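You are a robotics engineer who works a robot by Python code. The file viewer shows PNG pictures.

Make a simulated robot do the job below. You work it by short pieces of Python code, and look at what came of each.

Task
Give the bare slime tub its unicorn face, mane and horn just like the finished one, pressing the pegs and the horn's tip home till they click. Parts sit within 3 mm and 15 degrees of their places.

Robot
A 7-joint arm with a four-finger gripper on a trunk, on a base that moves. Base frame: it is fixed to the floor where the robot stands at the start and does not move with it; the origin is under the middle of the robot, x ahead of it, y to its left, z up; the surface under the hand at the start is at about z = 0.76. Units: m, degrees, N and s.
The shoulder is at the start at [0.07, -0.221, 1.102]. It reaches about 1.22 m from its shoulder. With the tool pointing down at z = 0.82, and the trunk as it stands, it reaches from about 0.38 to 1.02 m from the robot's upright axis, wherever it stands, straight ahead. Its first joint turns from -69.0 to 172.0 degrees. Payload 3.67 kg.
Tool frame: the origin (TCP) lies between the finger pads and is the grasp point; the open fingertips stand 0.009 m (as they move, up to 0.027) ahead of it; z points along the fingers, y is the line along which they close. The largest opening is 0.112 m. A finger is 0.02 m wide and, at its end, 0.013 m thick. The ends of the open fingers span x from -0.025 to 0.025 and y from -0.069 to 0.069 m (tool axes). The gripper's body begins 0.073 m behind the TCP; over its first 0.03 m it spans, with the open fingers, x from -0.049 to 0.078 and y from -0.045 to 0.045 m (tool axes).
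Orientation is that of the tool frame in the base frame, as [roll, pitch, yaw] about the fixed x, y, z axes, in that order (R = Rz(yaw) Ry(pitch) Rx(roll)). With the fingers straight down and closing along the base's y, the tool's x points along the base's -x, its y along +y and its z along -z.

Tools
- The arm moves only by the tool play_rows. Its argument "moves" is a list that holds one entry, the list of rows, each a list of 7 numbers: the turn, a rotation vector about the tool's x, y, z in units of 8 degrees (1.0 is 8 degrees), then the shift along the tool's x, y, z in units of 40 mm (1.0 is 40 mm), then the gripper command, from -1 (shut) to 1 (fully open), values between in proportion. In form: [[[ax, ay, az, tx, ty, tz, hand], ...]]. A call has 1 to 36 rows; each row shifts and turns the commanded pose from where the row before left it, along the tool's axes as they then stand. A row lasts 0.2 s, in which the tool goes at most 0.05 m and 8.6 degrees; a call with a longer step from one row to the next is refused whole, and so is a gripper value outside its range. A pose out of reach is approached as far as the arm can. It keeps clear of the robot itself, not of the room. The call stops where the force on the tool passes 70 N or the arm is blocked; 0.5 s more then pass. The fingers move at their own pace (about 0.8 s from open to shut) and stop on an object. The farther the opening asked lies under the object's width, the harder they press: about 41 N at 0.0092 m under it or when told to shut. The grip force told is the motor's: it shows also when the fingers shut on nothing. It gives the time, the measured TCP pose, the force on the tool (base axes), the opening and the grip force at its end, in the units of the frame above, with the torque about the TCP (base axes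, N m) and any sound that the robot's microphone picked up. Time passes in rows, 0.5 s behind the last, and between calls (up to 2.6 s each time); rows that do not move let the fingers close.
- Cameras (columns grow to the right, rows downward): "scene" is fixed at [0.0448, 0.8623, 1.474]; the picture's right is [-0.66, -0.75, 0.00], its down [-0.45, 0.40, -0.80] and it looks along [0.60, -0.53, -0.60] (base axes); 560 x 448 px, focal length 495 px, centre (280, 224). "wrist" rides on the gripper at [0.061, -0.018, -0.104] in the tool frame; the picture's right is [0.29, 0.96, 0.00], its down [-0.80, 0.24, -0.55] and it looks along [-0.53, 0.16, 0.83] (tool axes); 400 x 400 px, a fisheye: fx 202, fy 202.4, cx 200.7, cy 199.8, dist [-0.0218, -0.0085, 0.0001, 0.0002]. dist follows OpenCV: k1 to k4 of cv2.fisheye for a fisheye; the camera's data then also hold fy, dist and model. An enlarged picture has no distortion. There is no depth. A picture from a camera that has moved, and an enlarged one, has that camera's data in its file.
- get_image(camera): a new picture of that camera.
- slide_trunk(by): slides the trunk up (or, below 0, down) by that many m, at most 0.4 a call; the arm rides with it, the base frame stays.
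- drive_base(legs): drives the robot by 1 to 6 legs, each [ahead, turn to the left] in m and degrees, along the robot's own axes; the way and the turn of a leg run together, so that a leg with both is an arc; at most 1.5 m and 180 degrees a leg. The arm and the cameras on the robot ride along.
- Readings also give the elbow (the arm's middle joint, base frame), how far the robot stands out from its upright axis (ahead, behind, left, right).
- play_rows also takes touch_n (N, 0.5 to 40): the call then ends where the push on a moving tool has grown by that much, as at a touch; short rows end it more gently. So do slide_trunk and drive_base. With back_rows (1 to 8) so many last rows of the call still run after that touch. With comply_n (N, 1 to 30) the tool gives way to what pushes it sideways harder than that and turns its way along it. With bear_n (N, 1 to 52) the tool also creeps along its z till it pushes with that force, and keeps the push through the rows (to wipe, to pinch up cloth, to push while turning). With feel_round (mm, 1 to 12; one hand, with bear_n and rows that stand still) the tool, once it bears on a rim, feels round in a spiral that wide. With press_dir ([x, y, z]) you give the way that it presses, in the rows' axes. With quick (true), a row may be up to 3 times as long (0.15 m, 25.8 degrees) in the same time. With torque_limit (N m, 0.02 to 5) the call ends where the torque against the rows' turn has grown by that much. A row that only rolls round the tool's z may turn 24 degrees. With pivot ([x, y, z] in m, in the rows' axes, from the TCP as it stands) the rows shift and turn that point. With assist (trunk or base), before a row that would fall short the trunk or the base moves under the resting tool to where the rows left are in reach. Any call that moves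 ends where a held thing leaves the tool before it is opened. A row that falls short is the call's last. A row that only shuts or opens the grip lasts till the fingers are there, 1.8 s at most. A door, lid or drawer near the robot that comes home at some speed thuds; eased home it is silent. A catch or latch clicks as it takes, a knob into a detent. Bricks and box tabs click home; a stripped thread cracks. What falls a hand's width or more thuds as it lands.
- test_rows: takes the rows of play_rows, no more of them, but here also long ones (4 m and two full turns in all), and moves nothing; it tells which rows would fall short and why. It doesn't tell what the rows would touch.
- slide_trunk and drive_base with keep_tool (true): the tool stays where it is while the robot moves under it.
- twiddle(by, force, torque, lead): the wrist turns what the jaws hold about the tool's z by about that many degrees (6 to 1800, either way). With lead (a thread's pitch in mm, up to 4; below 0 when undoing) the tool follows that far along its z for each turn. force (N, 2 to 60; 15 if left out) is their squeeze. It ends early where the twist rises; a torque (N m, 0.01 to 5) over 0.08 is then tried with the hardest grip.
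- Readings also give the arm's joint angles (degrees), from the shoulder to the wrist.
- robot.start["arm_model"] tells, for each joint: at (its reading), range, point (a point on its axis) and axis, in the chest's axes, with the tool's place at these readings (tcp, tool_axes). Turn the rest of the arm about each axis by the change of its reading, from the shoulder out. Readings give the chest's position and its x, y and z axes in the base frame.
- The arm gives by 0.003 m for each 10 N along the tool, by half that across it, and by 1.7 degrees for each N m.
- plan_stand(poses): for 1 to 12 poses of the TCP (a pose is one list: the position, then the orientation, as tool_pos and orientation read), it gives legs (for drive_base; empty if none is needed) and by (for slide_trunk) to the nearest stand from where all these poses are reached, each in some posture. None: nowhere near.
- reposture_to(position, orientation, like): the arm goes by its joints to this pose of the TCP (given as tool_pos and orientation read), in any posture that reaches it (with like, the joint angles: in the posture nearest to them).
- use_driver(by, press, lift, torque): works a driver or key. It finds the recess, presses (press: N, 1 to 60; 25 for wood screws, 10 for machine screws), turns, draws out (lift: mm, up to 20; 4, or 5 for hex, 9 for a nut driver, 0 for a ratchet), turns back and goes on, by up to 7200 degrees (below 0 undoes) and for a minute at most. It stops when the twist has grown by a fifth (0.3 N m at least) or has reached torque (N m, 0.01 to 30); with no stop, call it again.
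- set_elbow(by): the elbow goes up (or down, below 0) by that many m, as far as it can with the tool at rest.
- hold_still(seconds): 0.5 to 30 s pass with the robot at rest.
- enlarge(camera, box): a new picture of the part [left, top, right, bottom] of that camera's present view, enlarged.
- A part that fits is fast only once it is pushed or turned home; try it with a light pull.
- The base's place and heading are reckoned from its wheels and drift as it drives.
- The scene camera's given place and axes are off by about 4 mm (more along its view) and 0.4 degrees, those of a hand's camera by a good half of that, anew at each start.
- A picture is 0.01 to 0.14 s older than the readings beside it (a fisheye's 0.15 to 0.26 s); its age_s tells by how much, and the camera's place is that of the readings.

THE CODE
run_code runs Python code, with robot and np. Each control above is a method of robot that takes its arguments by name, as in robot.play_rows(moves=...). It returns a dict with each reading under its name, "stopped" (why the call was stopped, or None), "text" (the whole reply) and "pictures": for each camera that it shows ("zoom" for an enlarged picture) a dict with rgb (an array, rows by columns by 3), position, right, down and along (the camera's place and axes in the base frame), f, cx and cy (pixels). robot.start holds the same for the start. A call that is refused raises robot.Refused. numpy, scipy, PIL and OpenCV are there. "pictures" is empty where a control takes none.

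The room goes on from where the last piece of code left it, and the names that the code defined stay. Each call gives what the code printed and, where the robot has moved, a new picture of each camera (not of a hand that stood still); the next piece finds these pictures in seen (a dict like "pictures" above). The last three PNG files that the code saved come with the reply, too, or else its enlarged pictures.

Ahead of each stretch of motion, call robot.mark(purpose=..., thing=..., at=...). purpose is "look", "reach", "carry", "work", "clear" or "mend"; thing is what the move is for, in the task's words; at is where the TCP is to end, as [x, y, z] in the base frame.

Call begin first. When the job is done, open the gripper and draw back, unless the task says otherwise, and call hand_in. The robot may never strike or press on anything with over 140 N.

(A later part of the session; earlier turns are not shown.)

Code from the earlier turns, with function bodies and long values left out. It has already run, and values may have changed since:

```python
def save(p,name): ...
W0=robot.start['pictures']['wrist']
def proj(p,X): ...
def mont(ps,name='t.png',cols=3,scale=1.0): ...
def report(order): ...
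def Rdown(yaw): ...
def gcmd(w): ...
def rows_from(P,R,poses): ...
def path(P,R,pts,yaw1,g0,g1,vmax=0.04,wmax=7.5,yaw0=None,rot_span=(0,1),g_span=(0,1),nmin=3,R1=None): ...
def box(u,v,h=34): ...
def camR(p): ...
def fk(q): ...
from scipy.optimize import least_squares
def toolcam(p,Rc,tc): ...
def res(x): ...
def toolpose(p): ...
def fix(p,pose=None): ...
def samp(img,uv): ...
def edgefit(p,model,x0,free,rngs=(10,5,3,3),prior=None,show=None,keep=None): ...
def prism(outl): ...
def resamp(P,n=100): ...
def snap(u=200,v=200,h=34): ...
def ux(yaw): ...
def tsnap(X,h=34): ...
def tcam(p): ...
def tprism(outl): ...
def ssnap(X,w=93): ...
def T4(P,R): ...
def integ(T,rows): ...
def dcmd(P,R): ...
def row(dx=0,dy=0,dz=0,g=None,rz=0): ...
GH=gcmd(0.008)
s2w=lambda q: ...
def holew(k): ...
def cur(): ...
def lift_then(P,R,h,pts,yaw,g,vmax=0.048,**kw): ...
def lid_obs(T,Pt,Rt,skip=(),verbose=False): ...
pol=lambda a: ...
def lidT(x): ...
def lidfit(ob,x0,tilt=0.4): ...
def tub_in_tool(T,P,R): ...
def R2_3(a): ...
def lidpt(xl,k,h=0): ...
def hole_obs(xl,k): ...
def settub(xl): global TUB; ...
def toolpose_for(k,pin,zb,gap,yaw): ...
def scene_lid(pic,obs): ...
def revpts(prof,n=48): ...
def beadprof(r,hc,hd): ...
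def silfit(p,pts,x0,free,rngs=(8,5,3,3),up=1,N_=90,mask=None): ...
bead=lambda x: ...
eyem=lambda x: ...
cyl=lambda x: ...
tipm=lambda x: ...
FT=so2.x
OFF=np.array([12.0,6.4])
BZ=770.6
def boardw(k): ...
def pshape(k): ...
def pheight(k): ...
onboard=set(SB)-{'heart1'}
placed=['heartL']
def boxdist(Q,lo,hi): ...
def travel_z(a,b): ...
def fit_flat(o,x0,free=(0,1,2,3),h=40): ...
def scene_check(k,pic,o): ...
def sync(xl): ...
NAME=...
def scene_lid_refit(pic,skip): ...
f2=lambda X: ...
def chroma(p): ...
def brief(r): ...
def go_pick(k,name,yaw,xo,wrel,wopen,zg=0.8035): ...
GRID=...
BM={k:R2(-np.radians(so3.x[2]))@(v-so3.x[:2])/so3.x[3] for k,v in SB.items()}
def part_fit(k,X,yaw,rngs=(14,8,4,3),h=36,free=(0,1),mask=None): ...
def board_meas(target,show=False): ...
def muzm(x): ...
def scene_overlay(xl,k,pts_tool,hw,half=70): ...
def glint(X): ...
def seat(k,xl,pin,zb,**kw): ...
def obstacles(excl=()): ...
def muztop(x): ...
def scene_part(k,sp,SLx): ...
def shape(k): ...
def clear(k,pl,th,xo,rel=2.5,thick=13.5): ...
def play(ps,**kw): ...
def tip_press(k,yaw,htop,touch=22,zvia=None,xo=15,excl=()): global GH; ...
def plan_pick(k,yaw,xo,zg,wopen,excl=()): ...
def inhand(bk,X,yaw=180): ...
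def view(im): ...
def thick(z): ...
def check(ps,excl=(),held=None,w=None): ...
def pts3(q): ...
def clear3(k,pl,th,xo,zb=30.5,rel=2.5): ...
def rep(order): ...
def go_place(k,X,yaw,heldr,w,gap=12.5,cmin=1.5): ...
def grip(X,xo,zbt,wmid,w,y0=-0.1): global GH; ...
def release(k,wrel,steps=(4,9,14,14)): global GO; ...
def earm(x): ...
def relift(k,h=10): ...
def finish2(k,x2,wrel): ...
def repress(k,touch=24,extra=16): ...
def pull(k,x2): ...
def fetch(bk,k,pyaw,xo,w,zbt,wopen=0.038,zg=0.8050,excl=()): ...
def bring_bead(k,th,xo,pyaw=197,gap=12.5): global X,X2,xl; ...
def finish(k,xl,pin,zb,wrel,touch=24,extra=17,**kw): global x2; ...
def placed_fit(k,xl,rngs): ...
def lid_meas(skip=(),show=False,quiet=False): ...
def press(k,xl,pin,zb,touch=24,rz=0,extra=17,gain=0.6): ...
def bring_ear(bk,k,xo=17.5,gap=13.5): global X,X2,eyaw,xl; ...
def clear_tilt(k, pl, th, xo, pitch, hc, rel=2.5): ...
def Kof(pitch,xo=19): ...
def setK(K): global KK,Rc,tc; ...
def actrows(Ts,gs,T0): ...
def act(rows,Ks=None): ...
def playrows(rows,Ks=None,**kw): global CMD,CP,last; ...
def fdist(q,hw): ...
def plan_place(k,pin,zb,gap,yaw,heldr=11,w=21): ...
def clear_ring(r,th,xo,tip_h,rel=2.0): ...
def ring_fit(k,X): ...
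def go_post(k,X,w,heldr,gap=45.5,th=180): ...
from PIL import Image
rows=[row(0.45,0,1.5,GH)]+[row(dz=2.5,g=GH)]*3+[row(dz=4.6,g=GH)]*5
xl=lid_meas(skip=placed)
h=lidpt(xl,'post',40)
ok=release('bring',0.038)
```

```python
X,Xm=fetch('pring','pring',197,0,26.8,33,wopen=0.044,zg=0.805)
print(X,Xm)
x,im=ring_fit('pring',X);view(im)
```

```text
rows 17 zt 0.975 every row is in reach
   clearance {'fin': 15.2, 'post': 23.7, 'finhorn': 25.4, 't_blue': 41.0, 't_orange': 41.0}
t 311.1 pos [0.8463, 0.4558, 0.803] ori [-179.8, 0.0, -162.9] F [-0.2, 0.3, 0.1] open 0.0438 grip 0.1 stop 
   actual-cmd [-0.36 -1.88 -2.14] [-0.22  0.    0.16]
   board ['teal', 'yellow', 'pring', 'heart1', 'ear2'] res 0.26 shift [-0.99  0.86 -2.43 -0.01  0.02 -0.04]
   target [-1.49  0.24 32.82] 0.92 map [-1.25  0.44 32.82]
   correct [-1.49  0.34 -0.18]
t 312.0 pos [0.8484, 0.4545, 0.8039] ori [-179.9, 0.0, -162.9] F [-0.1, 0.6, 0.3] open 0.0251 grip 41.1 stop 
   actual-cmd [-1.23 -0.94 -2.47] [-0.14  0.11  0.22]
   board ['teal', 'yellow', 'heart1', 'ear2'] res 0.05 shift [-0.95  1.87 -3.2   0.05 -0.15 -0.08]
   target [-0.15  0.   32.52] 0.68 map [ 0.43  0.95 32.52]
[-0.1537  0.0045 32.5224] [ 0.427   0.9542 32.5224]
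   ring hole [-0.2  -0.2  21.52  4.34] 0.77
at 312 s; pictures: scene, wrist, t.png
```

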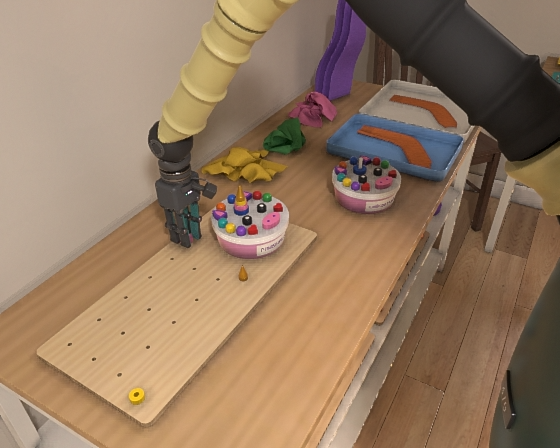

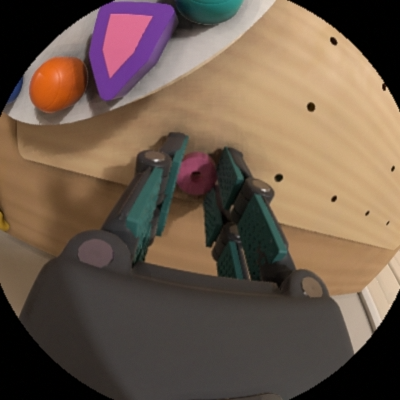

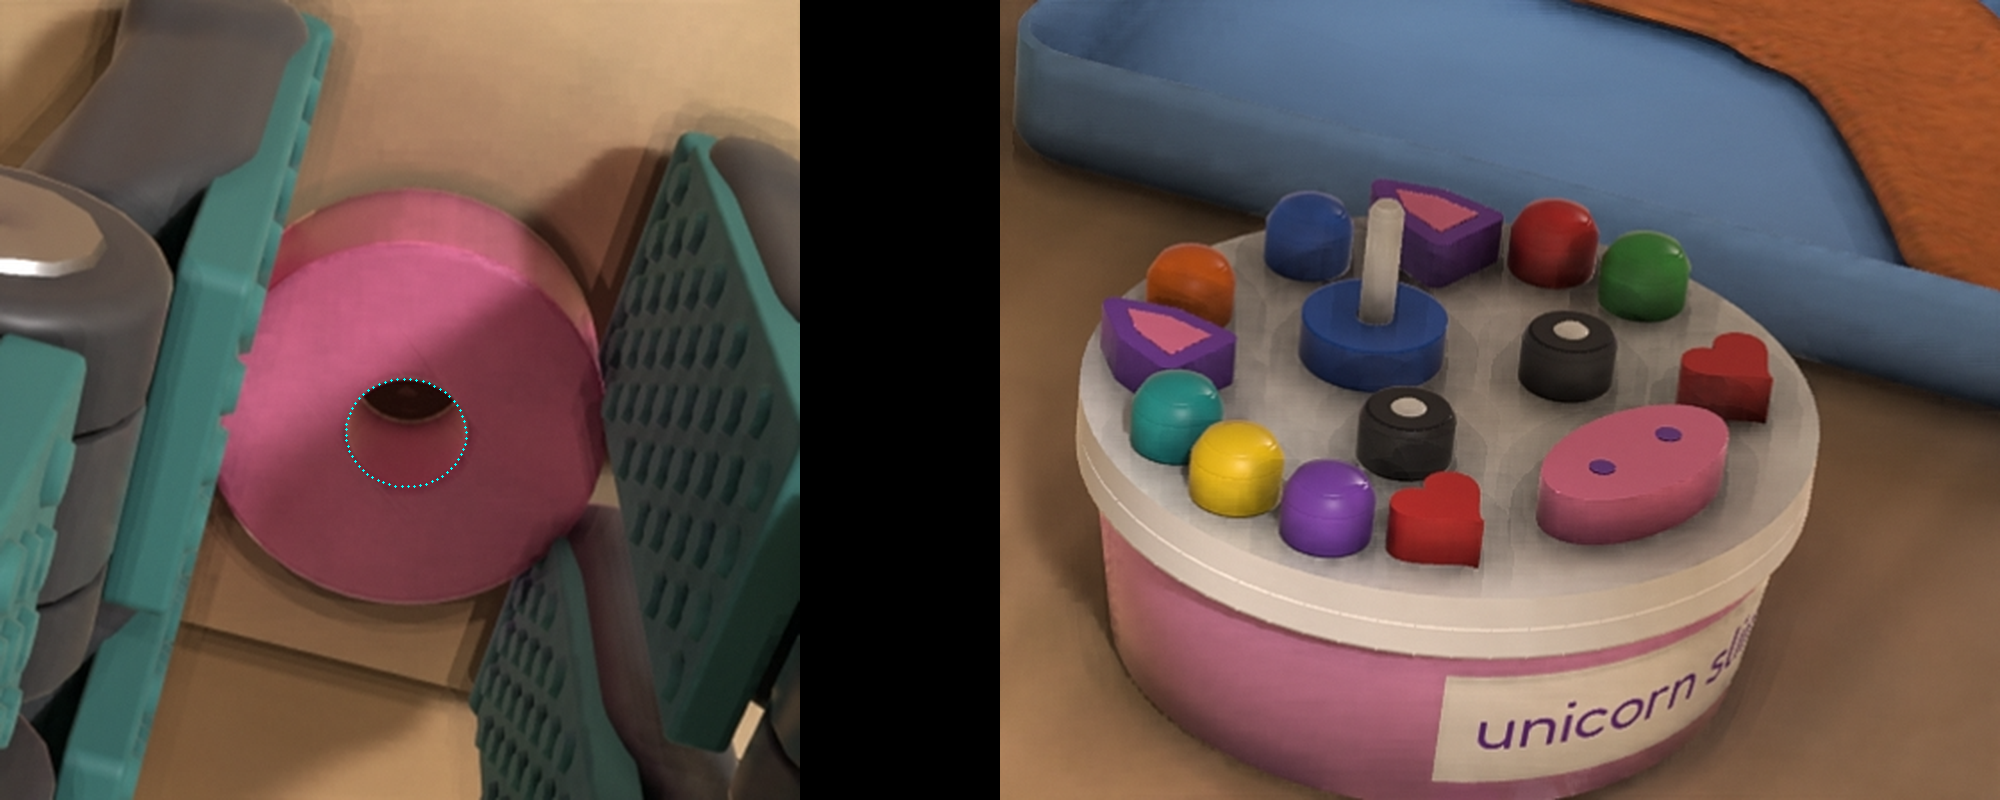

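```python
onboard.discard('pring')
X=np.array([-0.2,-0.2,32.5])
xl=go_post('pring',X,26.8,14.3,gap=44.5)
x,im=ring_fit('pring',X);view(im)
```

```text
rows 21 zt 0.98 every row is in reach
   clearance {'post': 6.0, 'fin': 20.7, 'finhorn': 25.9, 't_blue': 32.7, 't_orange': 32.7}
t 316.6 pos [0.733, 0.0078, 0.8995] ori [-179.9, 0.0, 177.4] F [0.5, -1.2, 0.3] open 0.0251 grip 41.0 stop 
   actual-cmd [-0.24 -0.79 -3.11] [-0.11 -0.02  0.13]
   lid 9 marks, max res 0.15 [ 24.73   0.01  75.54 179.93  -0.19  -0.08] shift [ 0.93  0.21 -1.46 -0.07 -0.19 -0.08]
   post top in tool [ 0.79 -0.09 35.51]
   ring hole [-0.06 -0.15 21.5   4.28] 0.82
at 317 s; pictures: scene, wrist, t.png
```

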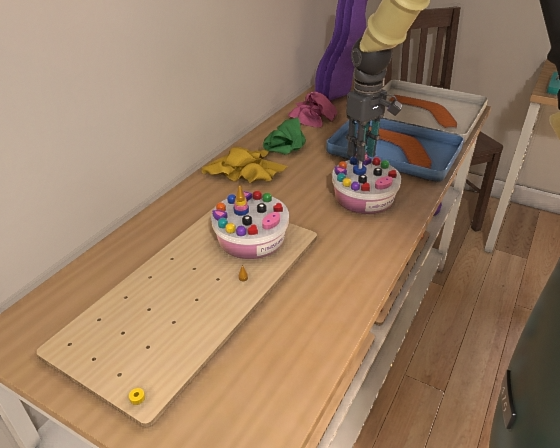

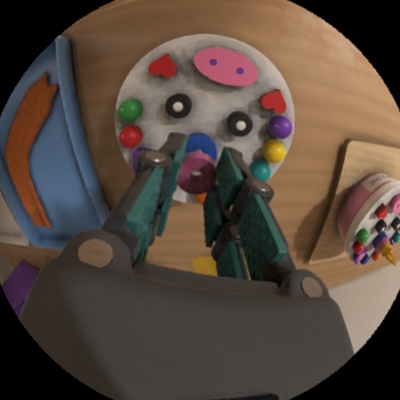

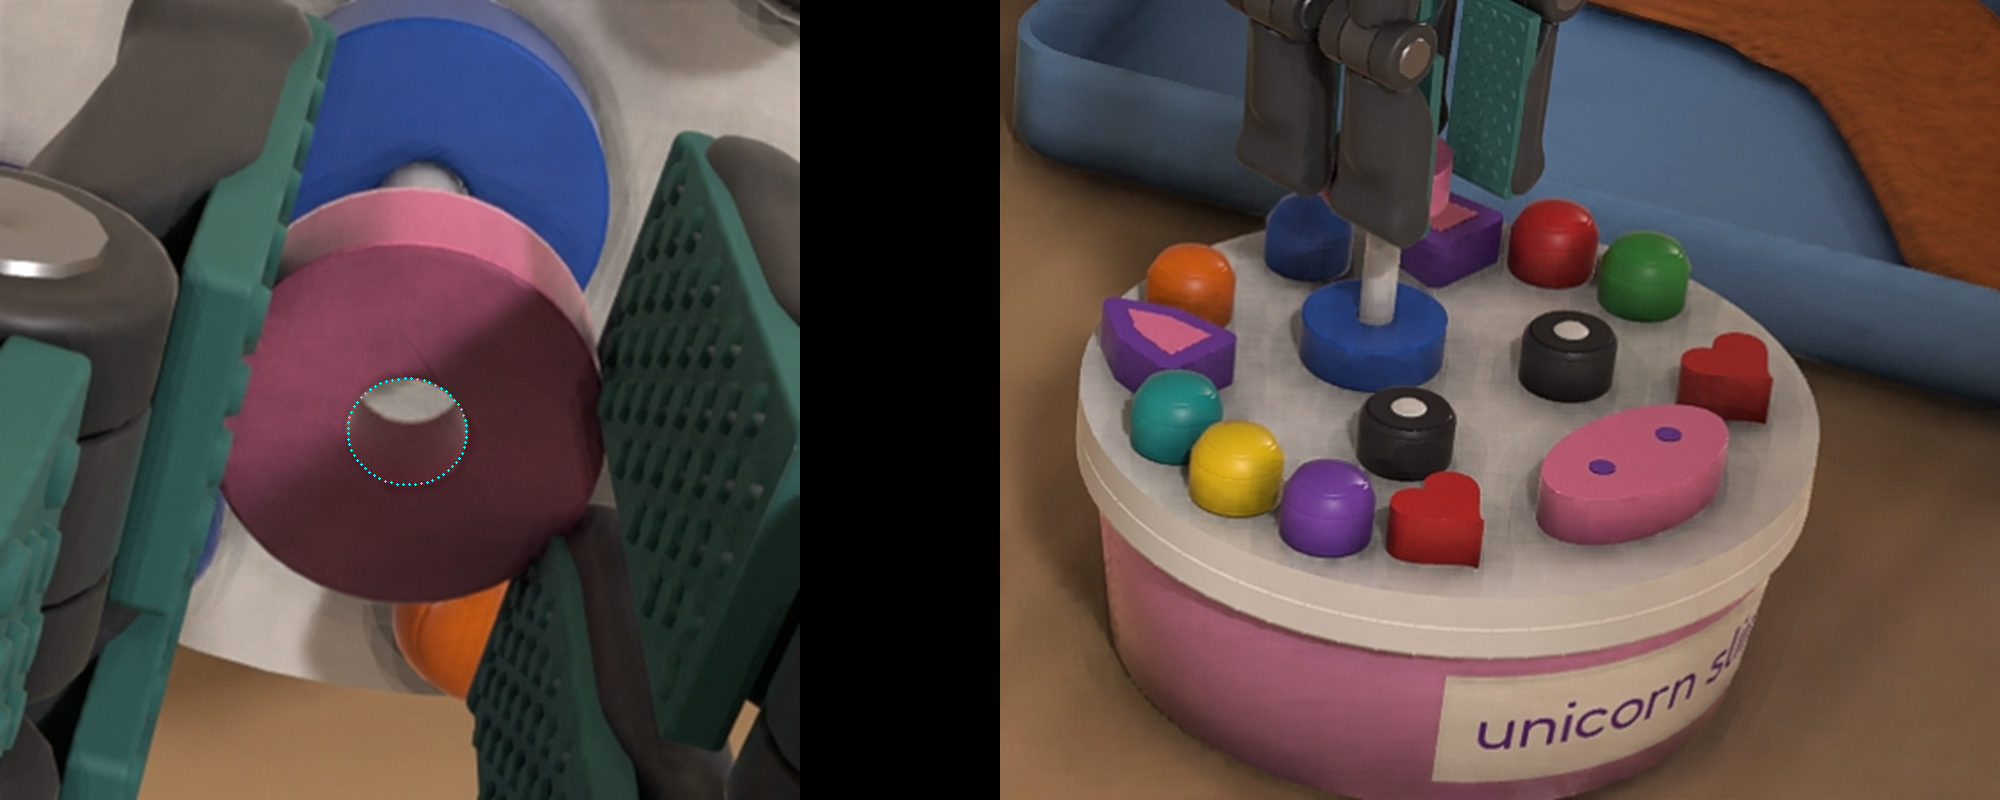

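```python
sync(xl)
P,R=cur();robot.mark(purpose='carry',thing=NAME['pring'],at=[float(P[0]),float(P[1]),float(P[2]-0.0315)])
rows=[row(0.55,0,1.3,GH)]+[row(dz=2.4,g=GH)]*3+[row(dz=5,g=GH)]*4+[row(dz=3,g=GH)]
playrows(rows,touch_n=7)
xl=lid_meas(skip=placed);h=lidpt(xl,'post',40);print(h)
save(ssnap([0.70,0,0.84]),'t.png')
```

```text
t 318.9 pos [0.732, 0.0066, 0.8695] ori [-179.9, 0.0, 177.4] F [-0.1, -0.6, -1.2] open 0.0251 grip 41.0 stop 
   actual-cmd [-0.01 -2.26  0.67] [-0.13  0.05  0.12]
   lid 8 marks, max res 0.18 [ 24.11   0.18  44.3  179.91  -0.21  -0.1 ] shift [-0.07  0.16  0.25 -0.02 -0.21 -0.1 ]
[0.1823 0.0703 4.2557]
at 319 s; pictures: scene, wrist, t.png
```

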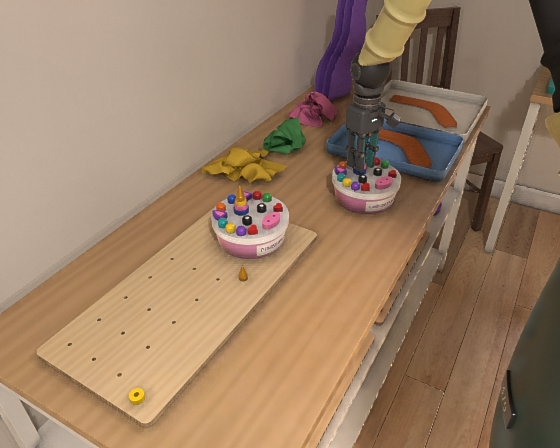

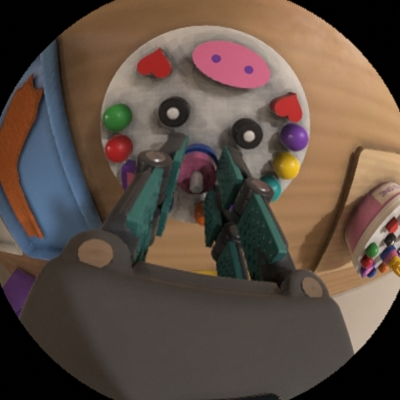

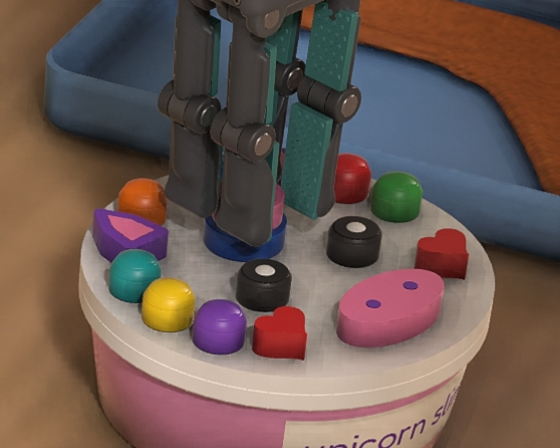

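```python
sync(xl)
ok=release('pring',0.037);print(ok);assert ok
p1=ssnap([0.70,0,0.84])
ps,tgt,c=plan_pick('yring',197,0,0.805,0.039);assert c>10
X,Xm=fetch('yring','yring',197,0,21.8,33,wopen=0.039,zg=0.8055)
print(X,Xm)
x,im=ring_fit('yring',X);view(im)
```

```text
clearance {'t_eyeR': 4.7, 't_eyeL': 4.7, 't_earR': 4.8, 't_earL': 4.9, 't_orange': 5.4}
t 320.6 pos [0.7322, 0.0066, 0.9102] ori [-179.9, 0.0, 177.4] F [-0.3, -0.1, -0.2] open 0.037 grip 0.1 stop 
   actual-cmd [-0.08 -1.37 -0.63] [-0.08  0.1   0.03]
   lid 9 marks, max res 0.12 [ 24.67  -0.31  84.1  179.92  -0.17  -0.02] shift [ 0.56 -0.48 -1.2   0.01 -0.17 -0.02]
True
rows 22 zt 0.945 every row is in reach
   clearance {'post': 24.9, 't_orange': 42.8, 't_blue': 42.8, 't_red': 47.2, 't_teal': 47.4}
rows 22 zt 0.945 every row is in reach
   clearance {'post': 24.9, 't_orange': 42.8, 't_blue': 42.8, 't_red': 47.2, 't_teal': 47.4}
t 326.1 pos [0.5564, 0.7333, 0.8036] ori [-179.8, 0.2, -163.0] F [-0.1, -0.5, -1.0] open 0.0389 grip 0.0 stop 
   actual-cmd [-0.71 -0.28 -1.71] [-0.16 -0.09 -0.05]
   board ['green', 'orange', 'eye2', 'muzzle'] res 0.07 shift [ 0.29  0.62 -1.27 -0.04 -0.17  0.13]
   target [ 0.39  0.4  33.83] 0.68 map [ 0.22  0.4  33.83]
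   correct [0.39 0.5  0.83]
t 326.8 pos [0.5563, 0.7324, 0.8042] ori [-179.9, 0.2, -163.0] F [0.0, -0.3, 1.0] open 0.0201 grip 40.9 stop 
   actual-cmd [ 0.78 -0.55 -2.37] [-0.09 -0.16  0.03]
   board ['green', 'orange', 'muzzle'] res 0.09 shift [-0.28  1.51 -0.74 -0.08 -0.12  0.11]
   target [-0.6  -0.05 33.77] 0.62 map [-0.59  0.75 33.77]
[-0.5963 -0.0548 33.768 ] [-0.5872  0.7453 33.768 ]
   ring hole [-0.69 -0.07 22.77  4.41] 0.88
at 327 s; pictures: scene, wrist, t.png
```

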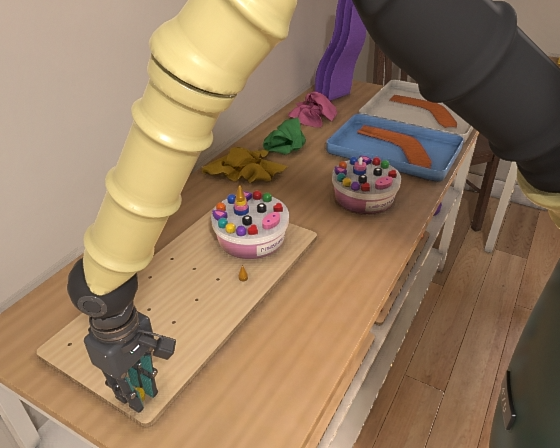

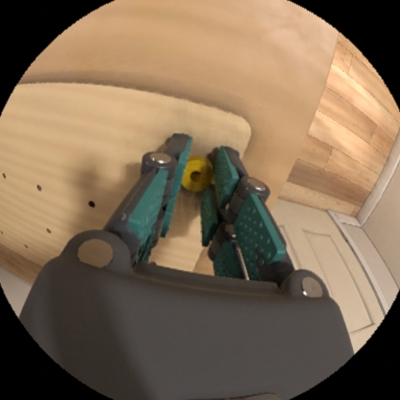

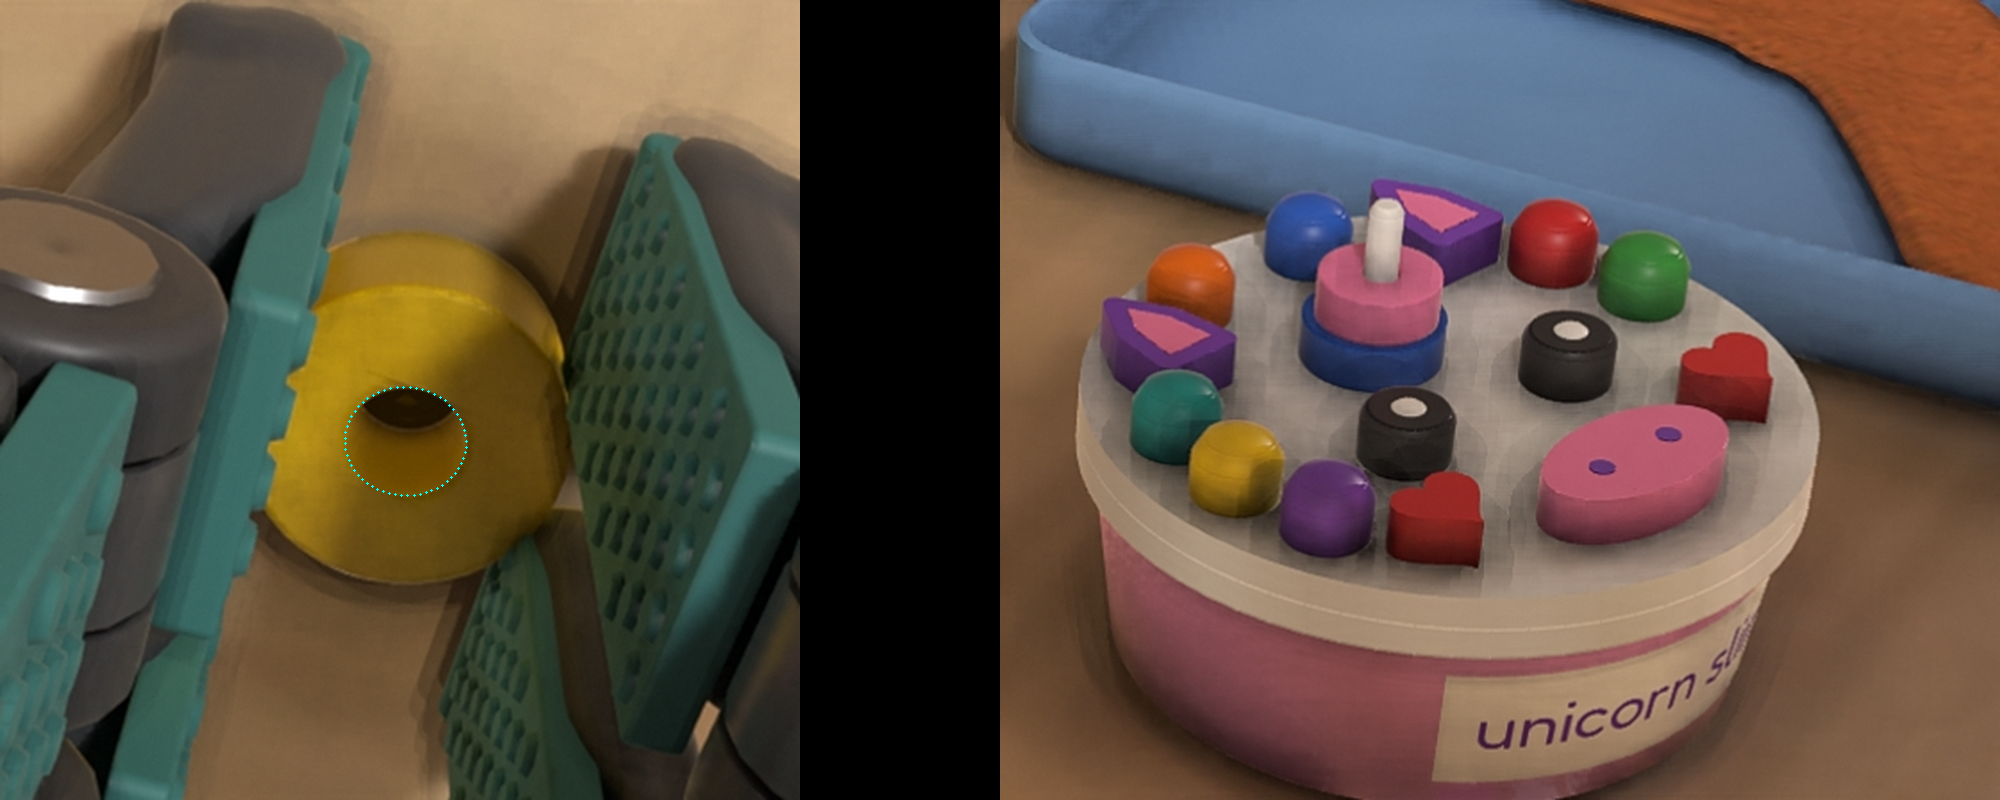

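```python
onboard.discard('yring')
X=np.array([-0.1,-0.2,32.7])
xl=go_post('yring',X,21.8,12,gap=45)
x,im=ring_fit('yring',X);view(im)
```

```text
rows 27 zt 0.95 every row is in reach
   clearance {'post': 6.7, 't_blue': 33.4, 't_orange': 33.4, 't_eyeL': 38.1, 't_eyeR': 38.1}
t 333.1 pos [0.7325, 0.0065, 0.9028] ori [180.0, 0.0, 177.5] F [-0.4, -0.2, 0.2] open 0.0201 grip 40.3 stop 
   actual-cmd [ 0.73 -2.06 -1.93] [-0.04  0.01  0.08]
   lid 8 marks, max res 0.15 [ 23.63  -0.57  76.92 180.04  -0.07  -0.08] shift [-0.27 -0.37 -0.78  0.04 -0.07 -0.08]
   post top in tool [-0.31 -0.64 36.89]
   ring hole [-0.08 -0.22 21.7   4.35] 0.97
at 333 s; pictures: scene, wrist, t.png
```

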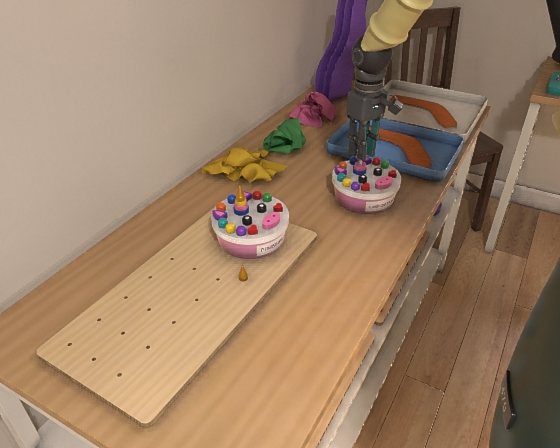

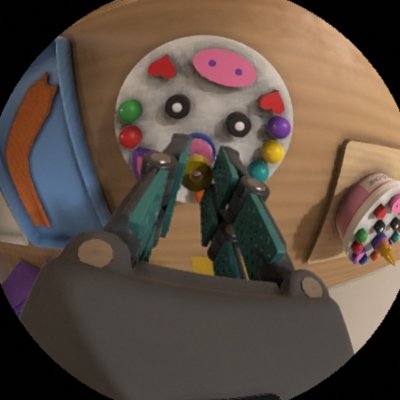

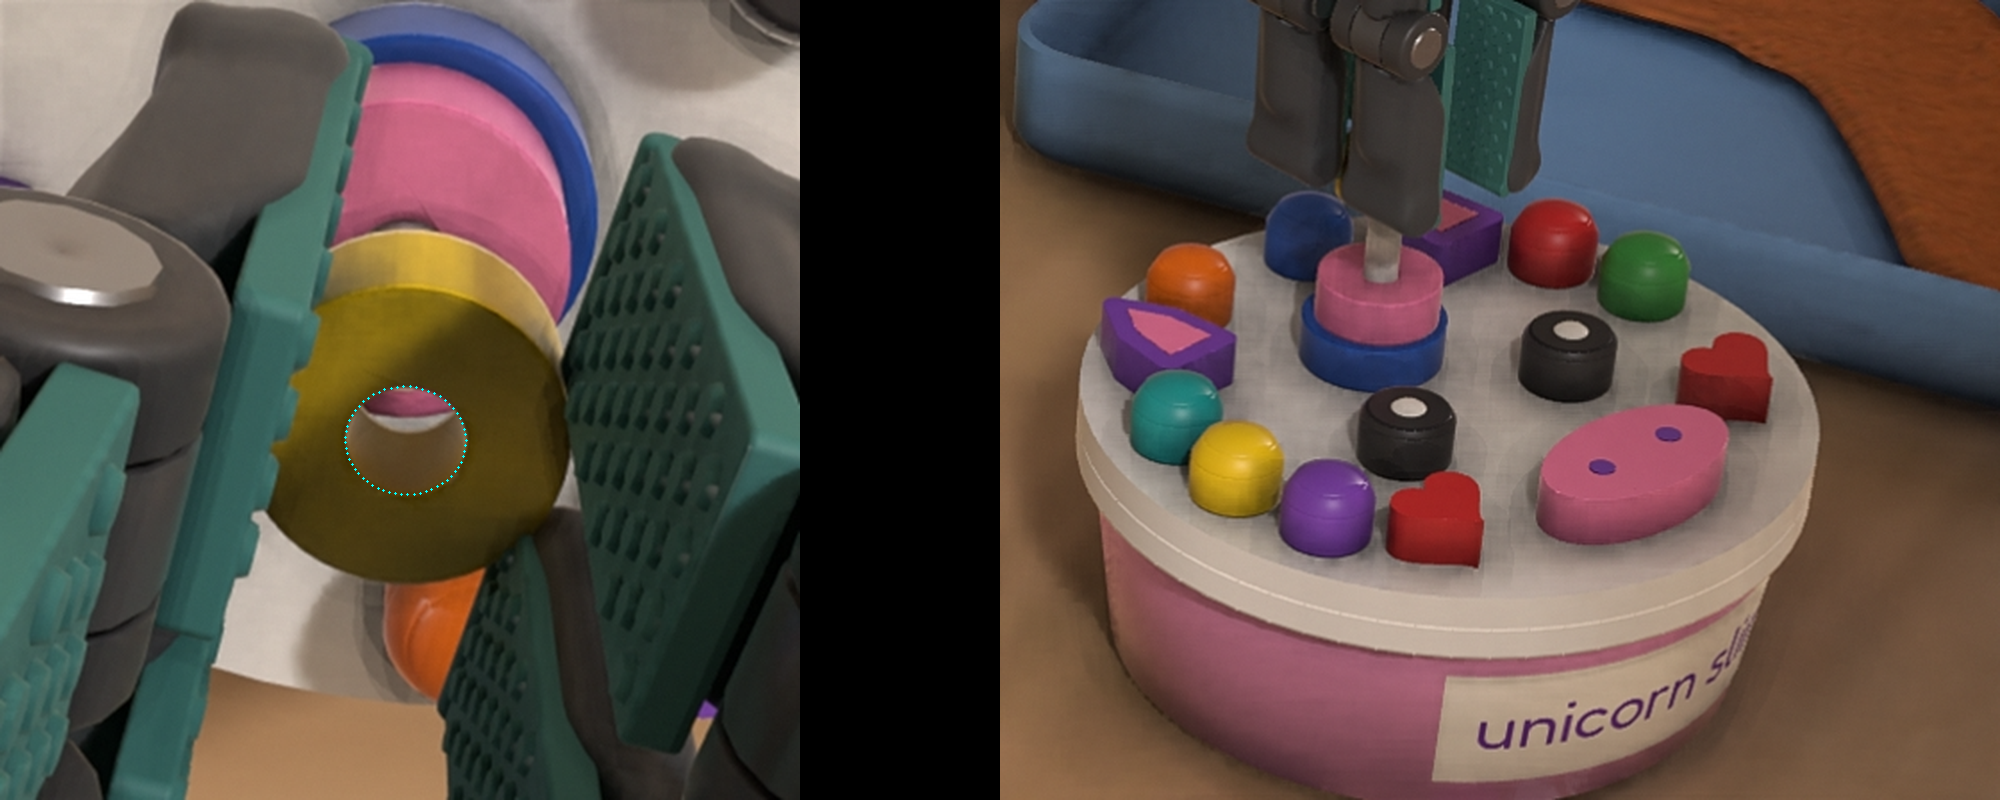

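```python
sync(xl)
d=76.9-32.7-22.3
P,R=cur();robot.mark(purpose='carry',thing=NAME['yring'],at=[float(P[0]),float(P[1]),float(P[2]-d/1000)])
rows=[row(-0.1,-0.25,2.0,GH)]+[row(dz=2.5,g=GH)]*3+[row(dz=(d-9.5)/3,g=GH)]*3
playrows(rows,touch_n=7)
xl=lid_meas(skip=placed);h=lidpt(xl,'post',40);print(h)
save(ssnap([0.70,0,0.84]),'t.png')
```

```text
t 334.9 pos [0.7323, 0.0064, 0.8806] ori [-179.9, 0.0, 177.5] F [0.0, -0.3, 1.3] open 0.0201 grip 40.8 stop 
   actual-cmd [-1.78 -1.81 -0.83] [-0.07  0.08  0.13]
   lid 8 marks, max res 0.16 [  23.35   -0.3    57.4  -179.97   -0.13   -0.08] shift [-0.38  0.02  2.38 -0.01 -0.13 -0.08]
[-0.5897 -0.4109 17.3693]
at 335 s; pictures: scene, wrist, t.png
```

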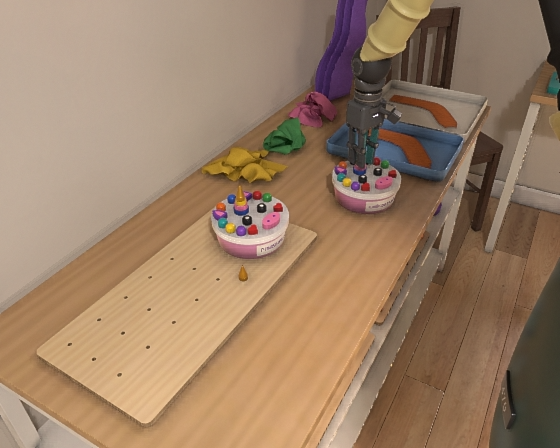

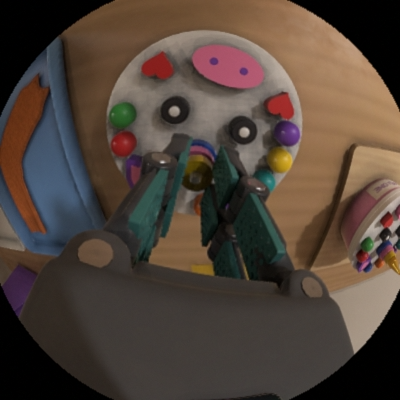

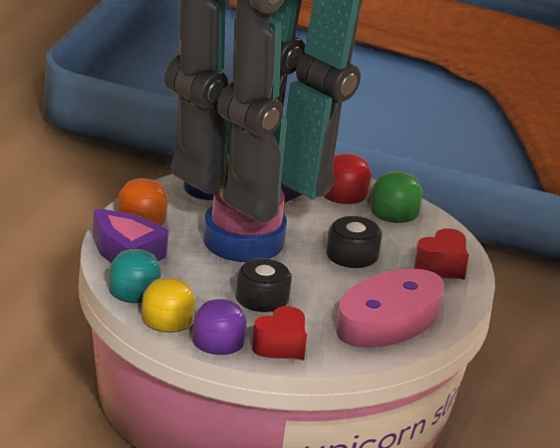

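```python
sync(xl)
ok=release('yring',0.034,steps=(4,9,14,10));print(ok);assert ok
save(ssnap([0.70,0,0.84]),'t.png')
for yaw in (160,170,180,190,197,210,220):
    ps,tgt,c=plan_pick('tip',yaw,0,0.803,0.034);print(yaw,tgt,c)
```

```text
clearance {'post': 13.3, 't_blue': 14.0, 't_orange': 14.0, 't_eyeR': 17.8, 't_eyeL': 17.8}
t 336.5 pos [0.7325, 0.0073, 0.9175] ori [180.0, 0.1, 177.5] F [0.4, -0.8, -0.1] open 0.0338 grip 0.0 stop 
   actual-cmd [-1.59 -1.77 -1.77] [ 0.02 -0.03  0.11]
   lid 10 marks, max res 0.15 [  23.03   -0.9    89.8  -179.97   -0.16   -0.06] shift [-0.32 -0.6  -4.61  0.   -0.16 -0.06]
True
rows 15 zt 0.949204579920653 every row is in reach
   clearance {'fin': 13.5, 'post': 31.9, 't_blue': 51.9, 't_orange': 51.9, 'finhorn': 54.3}
160 [0.6653 0.4329 0.803 ] 13.517576569160527
rows 15 zt 0.949204579920653 every row is in reach
   clearance {'fin': 8.6, 'post': 31.9, 't_blue': 51.9, 't_orange': 51.9, 't_teal': 56.1}
170 [0.6653 0.4329 0.803 ] 8.62239600602044
rows 15 zt 0.949204579920653 every row is in reach
   clearance {'fin': 5.1, 'post': 31.9, 't_blue': 51.9, 't_orange': 51.9, 't_teal': 56.1}
180 [0.6653 0.4329 0.803 ] 5.147048300623797
rows 15 zt 0.949204579920653 every row is in reach
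   clearance {'fin': 3.9, 'post': 31.9, 't_blue': 51.9, 't_orange': 51.9, 't_teal': 56.1}
190 [0.6653 0.4329 0.803 ] 3.9371235816058165
rows 15 zt 0.949204579920653 every row is in reach
   clearance {'fin': 4.1, 'post': 31.9, 't_blue': 51.9, 't_orange': 51.9, 't_teal': 56.1}
197 [0.6653 0.4329 0.803 ] 4.054390580391994
rows 15 zt 0.949204579920653 every row is in reach
   clearance {'fin': 7.2, 'post': 31.9, 't_blue': 51.9, 't_orange': 51.9, 't_teal': 56.1}
210 [0.6653 0.4329 0.803 ] 7.175903638978237
rows 15 zt 0.949204579920653 every row is in reach
   clearance {'fin': 10.7, 'post': 31.9, 't_blue': 51.9, 't_orange': 51.9, 'finhorn': 54.4}
220 [0.6653 0.4329 0.803 ] 10.733691550196504
at 337 s; pictures: scene, wrist, t.png
```

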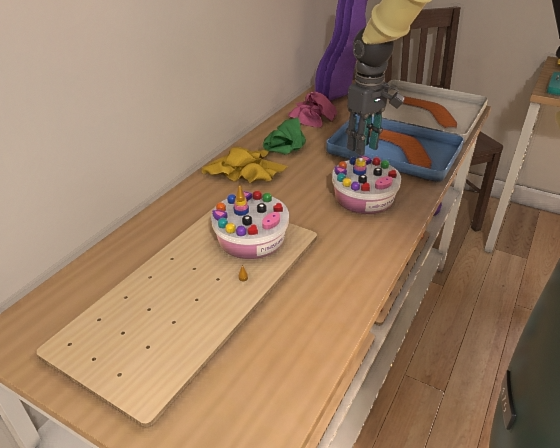

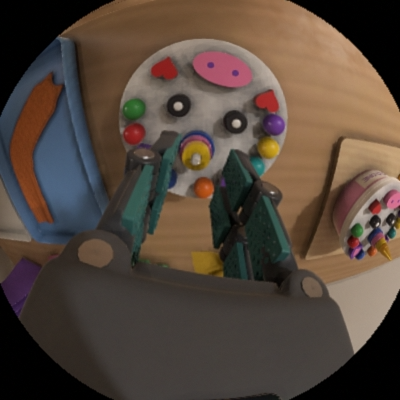

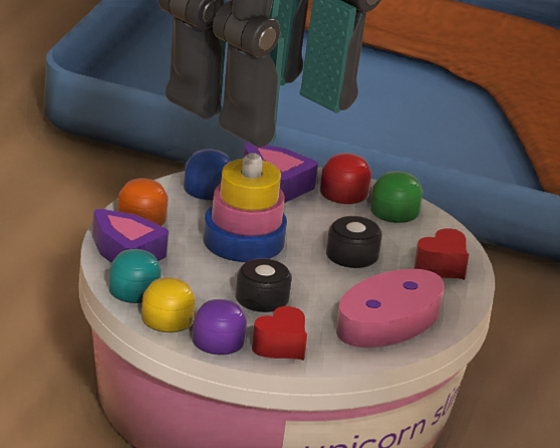

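```python
for yaw in (130,140,145,150,155):
    ps,tgt,c=plan_pick('tip',yaw,0,0.803,0.033);print(yaw,tgt,c)
print(np.array([p[0] for p in ps]).round(3), OFF, BZ)
save(ssnap(np.r_[boardw('tip'),0.80]),'t.png')
```

```text
rows 15 zt 0.949204579920653 every row is in reach
   clearance {'fin': 21.5, 'post': 31.9, 'finhorn': 50.6, 't_blue': 51.9, 't_orange': 51.9}
130 [0.6653 0.4329 0.803 ] 21.526708642002625
rows 15 zt 0.949204579920653 every row is in reach
   clearance {'fin': 21.5, 'post': 31.9, 'finhorn': 51.5, 't_blue': 51.9, 't_orange': 51.9}
140 [0.6653 0.4329 0.803 ] 21.521477761094683
rows 15 zt 0.949204579920653 every row is in reach
   clearance {'fin': 21.2, 'post': 31.9, 't_blue': 51.9, 't_orange': 51.9, 'finhorn': 52.0}
145 [0.6653 0.4329 0.803 ] 21.23602213394532
rows 15 zt 0.949204579920653 every row is in reach
   clearance {'fin': 19.6, 'post': 31.9, 't_blue': 51.9, 't_orange': 51.9, 'finhorn': 52.6}
150 [0.6653 0.4329 0.803 ] 19.580201938269916
rows 15 zt 0.949204579920653 every row is in reach
   clearance {'fin': 16.4, 'post': 31.9, 't_blue': 51.9, 't_orange': 51.9, 'finhorn': 53.5}
155 [0.6653 0.4329 0.803 ] 16.40706405531664
[[0.732 0.008 0.927]
 [0.73  0.021 0.943]
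 [0.724 0.059 0.948]
 [0.717 0.105 0.949]
 [0.709 0.152 0.949]
 [0.702 0.198 0.949]
 [0.695 0.244 0.949]
 [0.688 0.291 0.949]
 [0.68  0.337 0.949]
 [0.673 0.383 0.944]
 [0.667 0.42  0.918]
 [0.665 0.433 0.873]
 [0.665 0.433 0.834]
 [0.665 0.433 0.811]
 [0.665 0.433 0.803]] [12.   6.4] 770.6
at 337 s; pictures: scene, wrist, t.png
```

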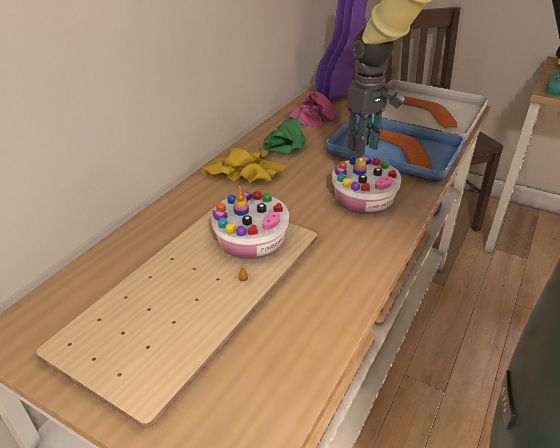

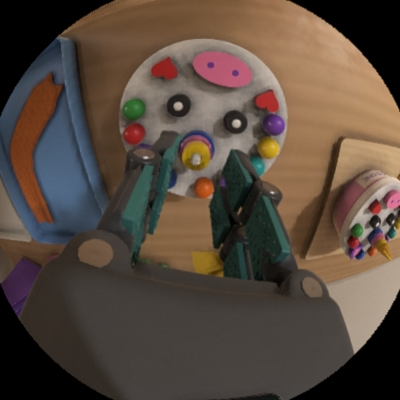

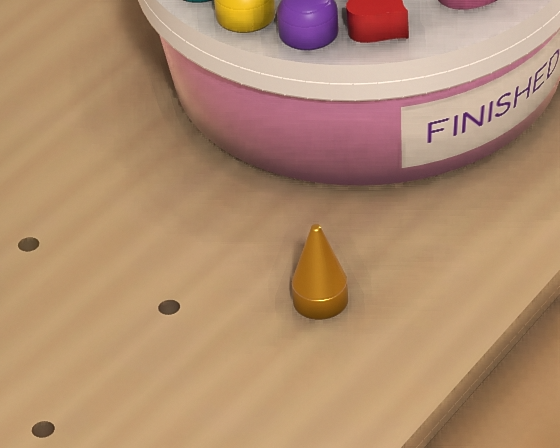

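```python
ps,tgt,c=plan_pick('tip',148,0,0.8035,0.036);assert c>10
ps=ps[:-1]+[(tgt+[0,0,0.002],ps[-1][1],ps[-1][2]),ps[-1]]
robot.mark(purpose='reach',thing=NAME['tip'],at=tgt.tolist());play(ps)
X,xb=board_meas('tip',show=True)
```

```text
rows 15 zt 0.949204579920653 every row is in reach
   clearance {'fin': 20.7, 'post': 31.9, 'finhorn': 51.6, 't_blue': 51.9, 't_orange': 51.9}
t 340.1 pos [0.6662, 0.4308, 0.8011] ori [-179.7, 0.1, 148.1] F [1.1, 0.8, 0.1] open 0.0359 grip 0.1 stop 
   actual-cmd [ 1.1  -1.89 -2.69] [-0.23  0.05  0.16]
   board ['red', 'tip'] res 0.02 shift [ 1.41  2.13 -1.85  0.37  0.   -0.  ]
   target [ 1.64  1.67 32.05] 0.84 map [ 1.66  1.69 32.05]
at 340 s; pictures: scene, wrist, t.png
```

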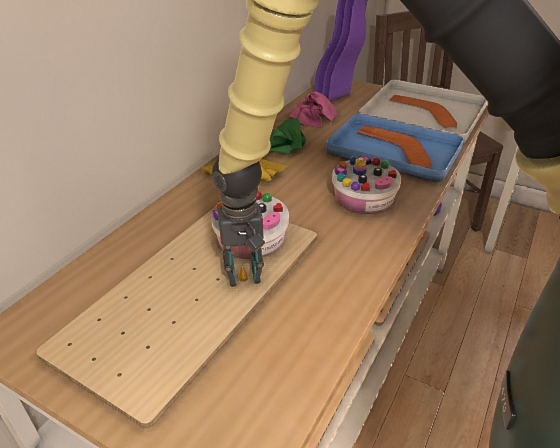

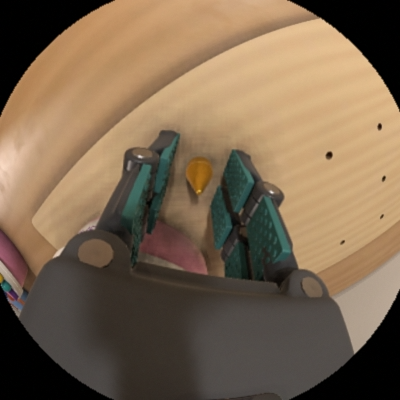

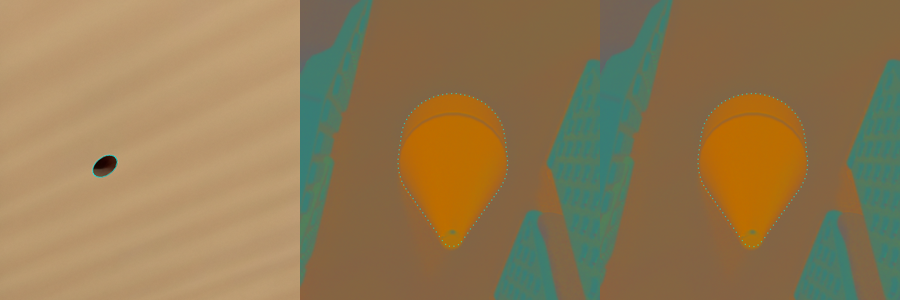

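```python
bpt=lambda xb,k,h=0:(lidT(xb)[:3,:3]@np.r_[BM[k],h]+xb[:3])
ob={};ims=[]
for k in BM:
    Xk=bpt(xb,k);uv=proj(tcam(W0),Xk/1000)
    if k not in GRID and k!='tip': continue
    if not(20<uv[0]<388 and 20<uv[1]<250) or np.hypot(uv[0]-200,uv[1]-200)>196: continue
    try: Xf,fr,im,p,h=part_fit(k,Xk,xb[3],rngs=(14,8,4,3),h=20 if k!='tip' else 36)
    except Exception as ex: print(k,ex);continue
    print(k,uv.round(),round(fr,2),(Xf-Xk).round(2));ims.append(im.resize((300,300)))
    if fr>0.65: ob[k]=(p,proj(p,(Xf-[0,0,h])/1000),h)
def f(x):
    o=[]
    for k,(p,uv,h) in ob.items():
        Xk=bpt(x,k,h)/1000;o+=list((proj(p,Xk)-uv)/p['f']*np.dot(Xk-p['position'],p['along'])*1000/0.25)
    return np.r_[o,x[4]/0.3,x[5]/0.3,(x[2]-xb[2])/5]
s=least_squares(f,xb,loss='soft_l1');print(s.x.round(2),s.fun.round(1),bpt(s.x,'tip'))
# free-depth silhouette fit
p=tcam(tsnap(X-[0,0,6],36));pc=chroma(p);M=tipm([0,0,0,9.5,8.9,33])
x,e,fr,im=silfit(pc,lambda x:M,X,[0,1,2],rngs=(8,4,3),up=-1);print(x,fr)
mont([Image.fromarray(ssnap(np.r_[boardw('tip'),0.79])['rgb']).resize((1000,800),Image.LANCZOS),Image.fromarray(p['rgb']).resize((800,800))])
```

```text
red [329. 156.] 0.93 [0.   0.03 0.  ]
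green [383. 179.] 1.0 [0.6  1.07 0.  ]
yellow [282. 238.] 0.23 [0.64 0.19 0.  ]
tip [200. 169.] 0.84 [-0.02 -0.01  0.  ]
heart1 [342. 242.] 1.0 [0.02 1.4  0.  ]
ear1 [260. 192.] 0.1 [0.49 2.77 0.  ]
ear2 [381. 217.] 1.0 [0.53 1.87 0.  ]
muzzle [379. 127.] 1.0 [0.57 0.06 0.  ]
[ 47.82  98.25  31.81 131.    -0.33   0.01] [ 0.3 -0.6 -0.4 -0.1 -0.2  0.4  0.1 -0.2  0.   0.1  0.2  0.3 -1.1  0.  -0. ] [ 1.3748  1.7233 32.3781]
[ 1.4234  1.7163 32.5872] 0.8444444444444444
at 340 s; pictures: t.png
```

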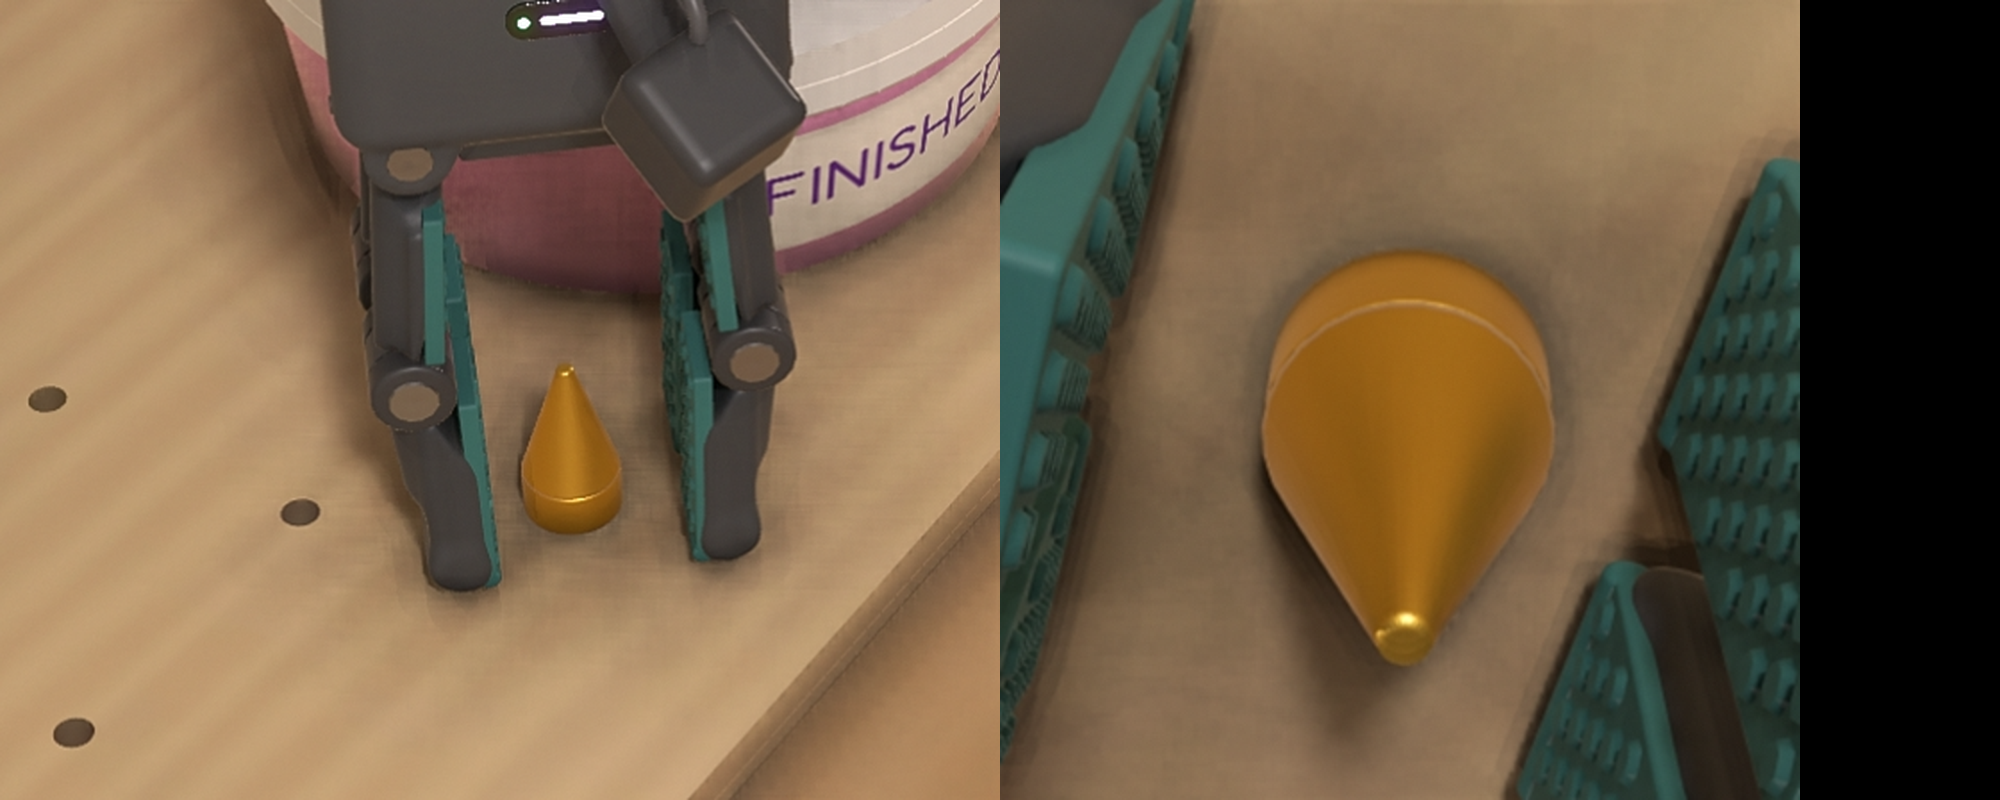

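```python
X=np.array([1.4,1.7,32.3])
grip(X,0,30.7,0.026,0.0162)
p=tcam(tsnap(np.array([0,0,24.7]),36));pc=chroma(p)
x,e,fr,im=silfit(pc,lambda x:M,np.array([0,0,30.7]),[0,1],rngs=(14,8,4,3),up=-1);print(x,fr)
mont([Image.fromarray(ssnap(np.r_[boardw('tip'),0.79])['rgb']).resize((1000,800),Image.LANCZOS),im.resize((800,800)),Image.fromarray(p['rgb']).resize((800,800))])
```

```text
correct [1.4 1.8 1.6]
t 341.2 pos [0.6647, 0.4337, 0.8002] ori [-179.7, 0.0, 148.1] F [0.1, -0.5, -0.7] open 0.0151 grip 40.7 stop 
   actual-cmd [-1.57 -2.46 -2.97] [-0.18  0.11  0.18]
[-0.8504  0.3282 30.7   ] 0.4888888888888889
at 341 s; pictures: scene, wrist
```

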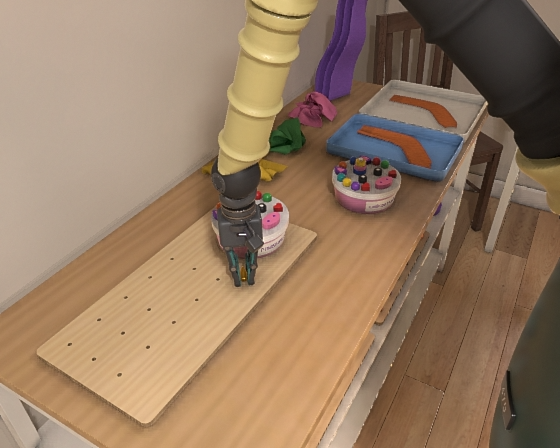

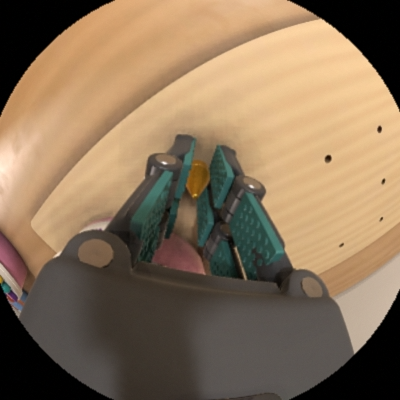

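```python
p=tcam(tsnap(np.array([0,0,24.7]),36));pc=chroma(p)
x,e,fr,im=silfit(pc,lambda x:M,np.array([0,0,30.7]),[0,1],rngs=(14,8,4,3),up=-1);print(x,fr)
a=[Image.fromarray(ssnap(np.r_[boardw('tip'),0.79])['rgb']).resize((1000,800),Image.LANCZOS).crop((200,0,1000,800)),im.resize((800,800)),Image.fromarray(p['rgb']).resize((800,800))]
o=Image.new('RGB',(2400,800))
for i,q in enumerate(a): o.paste(q,(800*i,0))
o.save('tipgrip.png')
```

```text
[-0.841   0.3174 30.7   ] 0.5
at 341 s; pictures: none, as the robot has not moved
```

View tipgrip.png

```text
The path tipgrip.png is not an absolute path, it should start with `/`. Maybe you meant /tipgrip.png?
```

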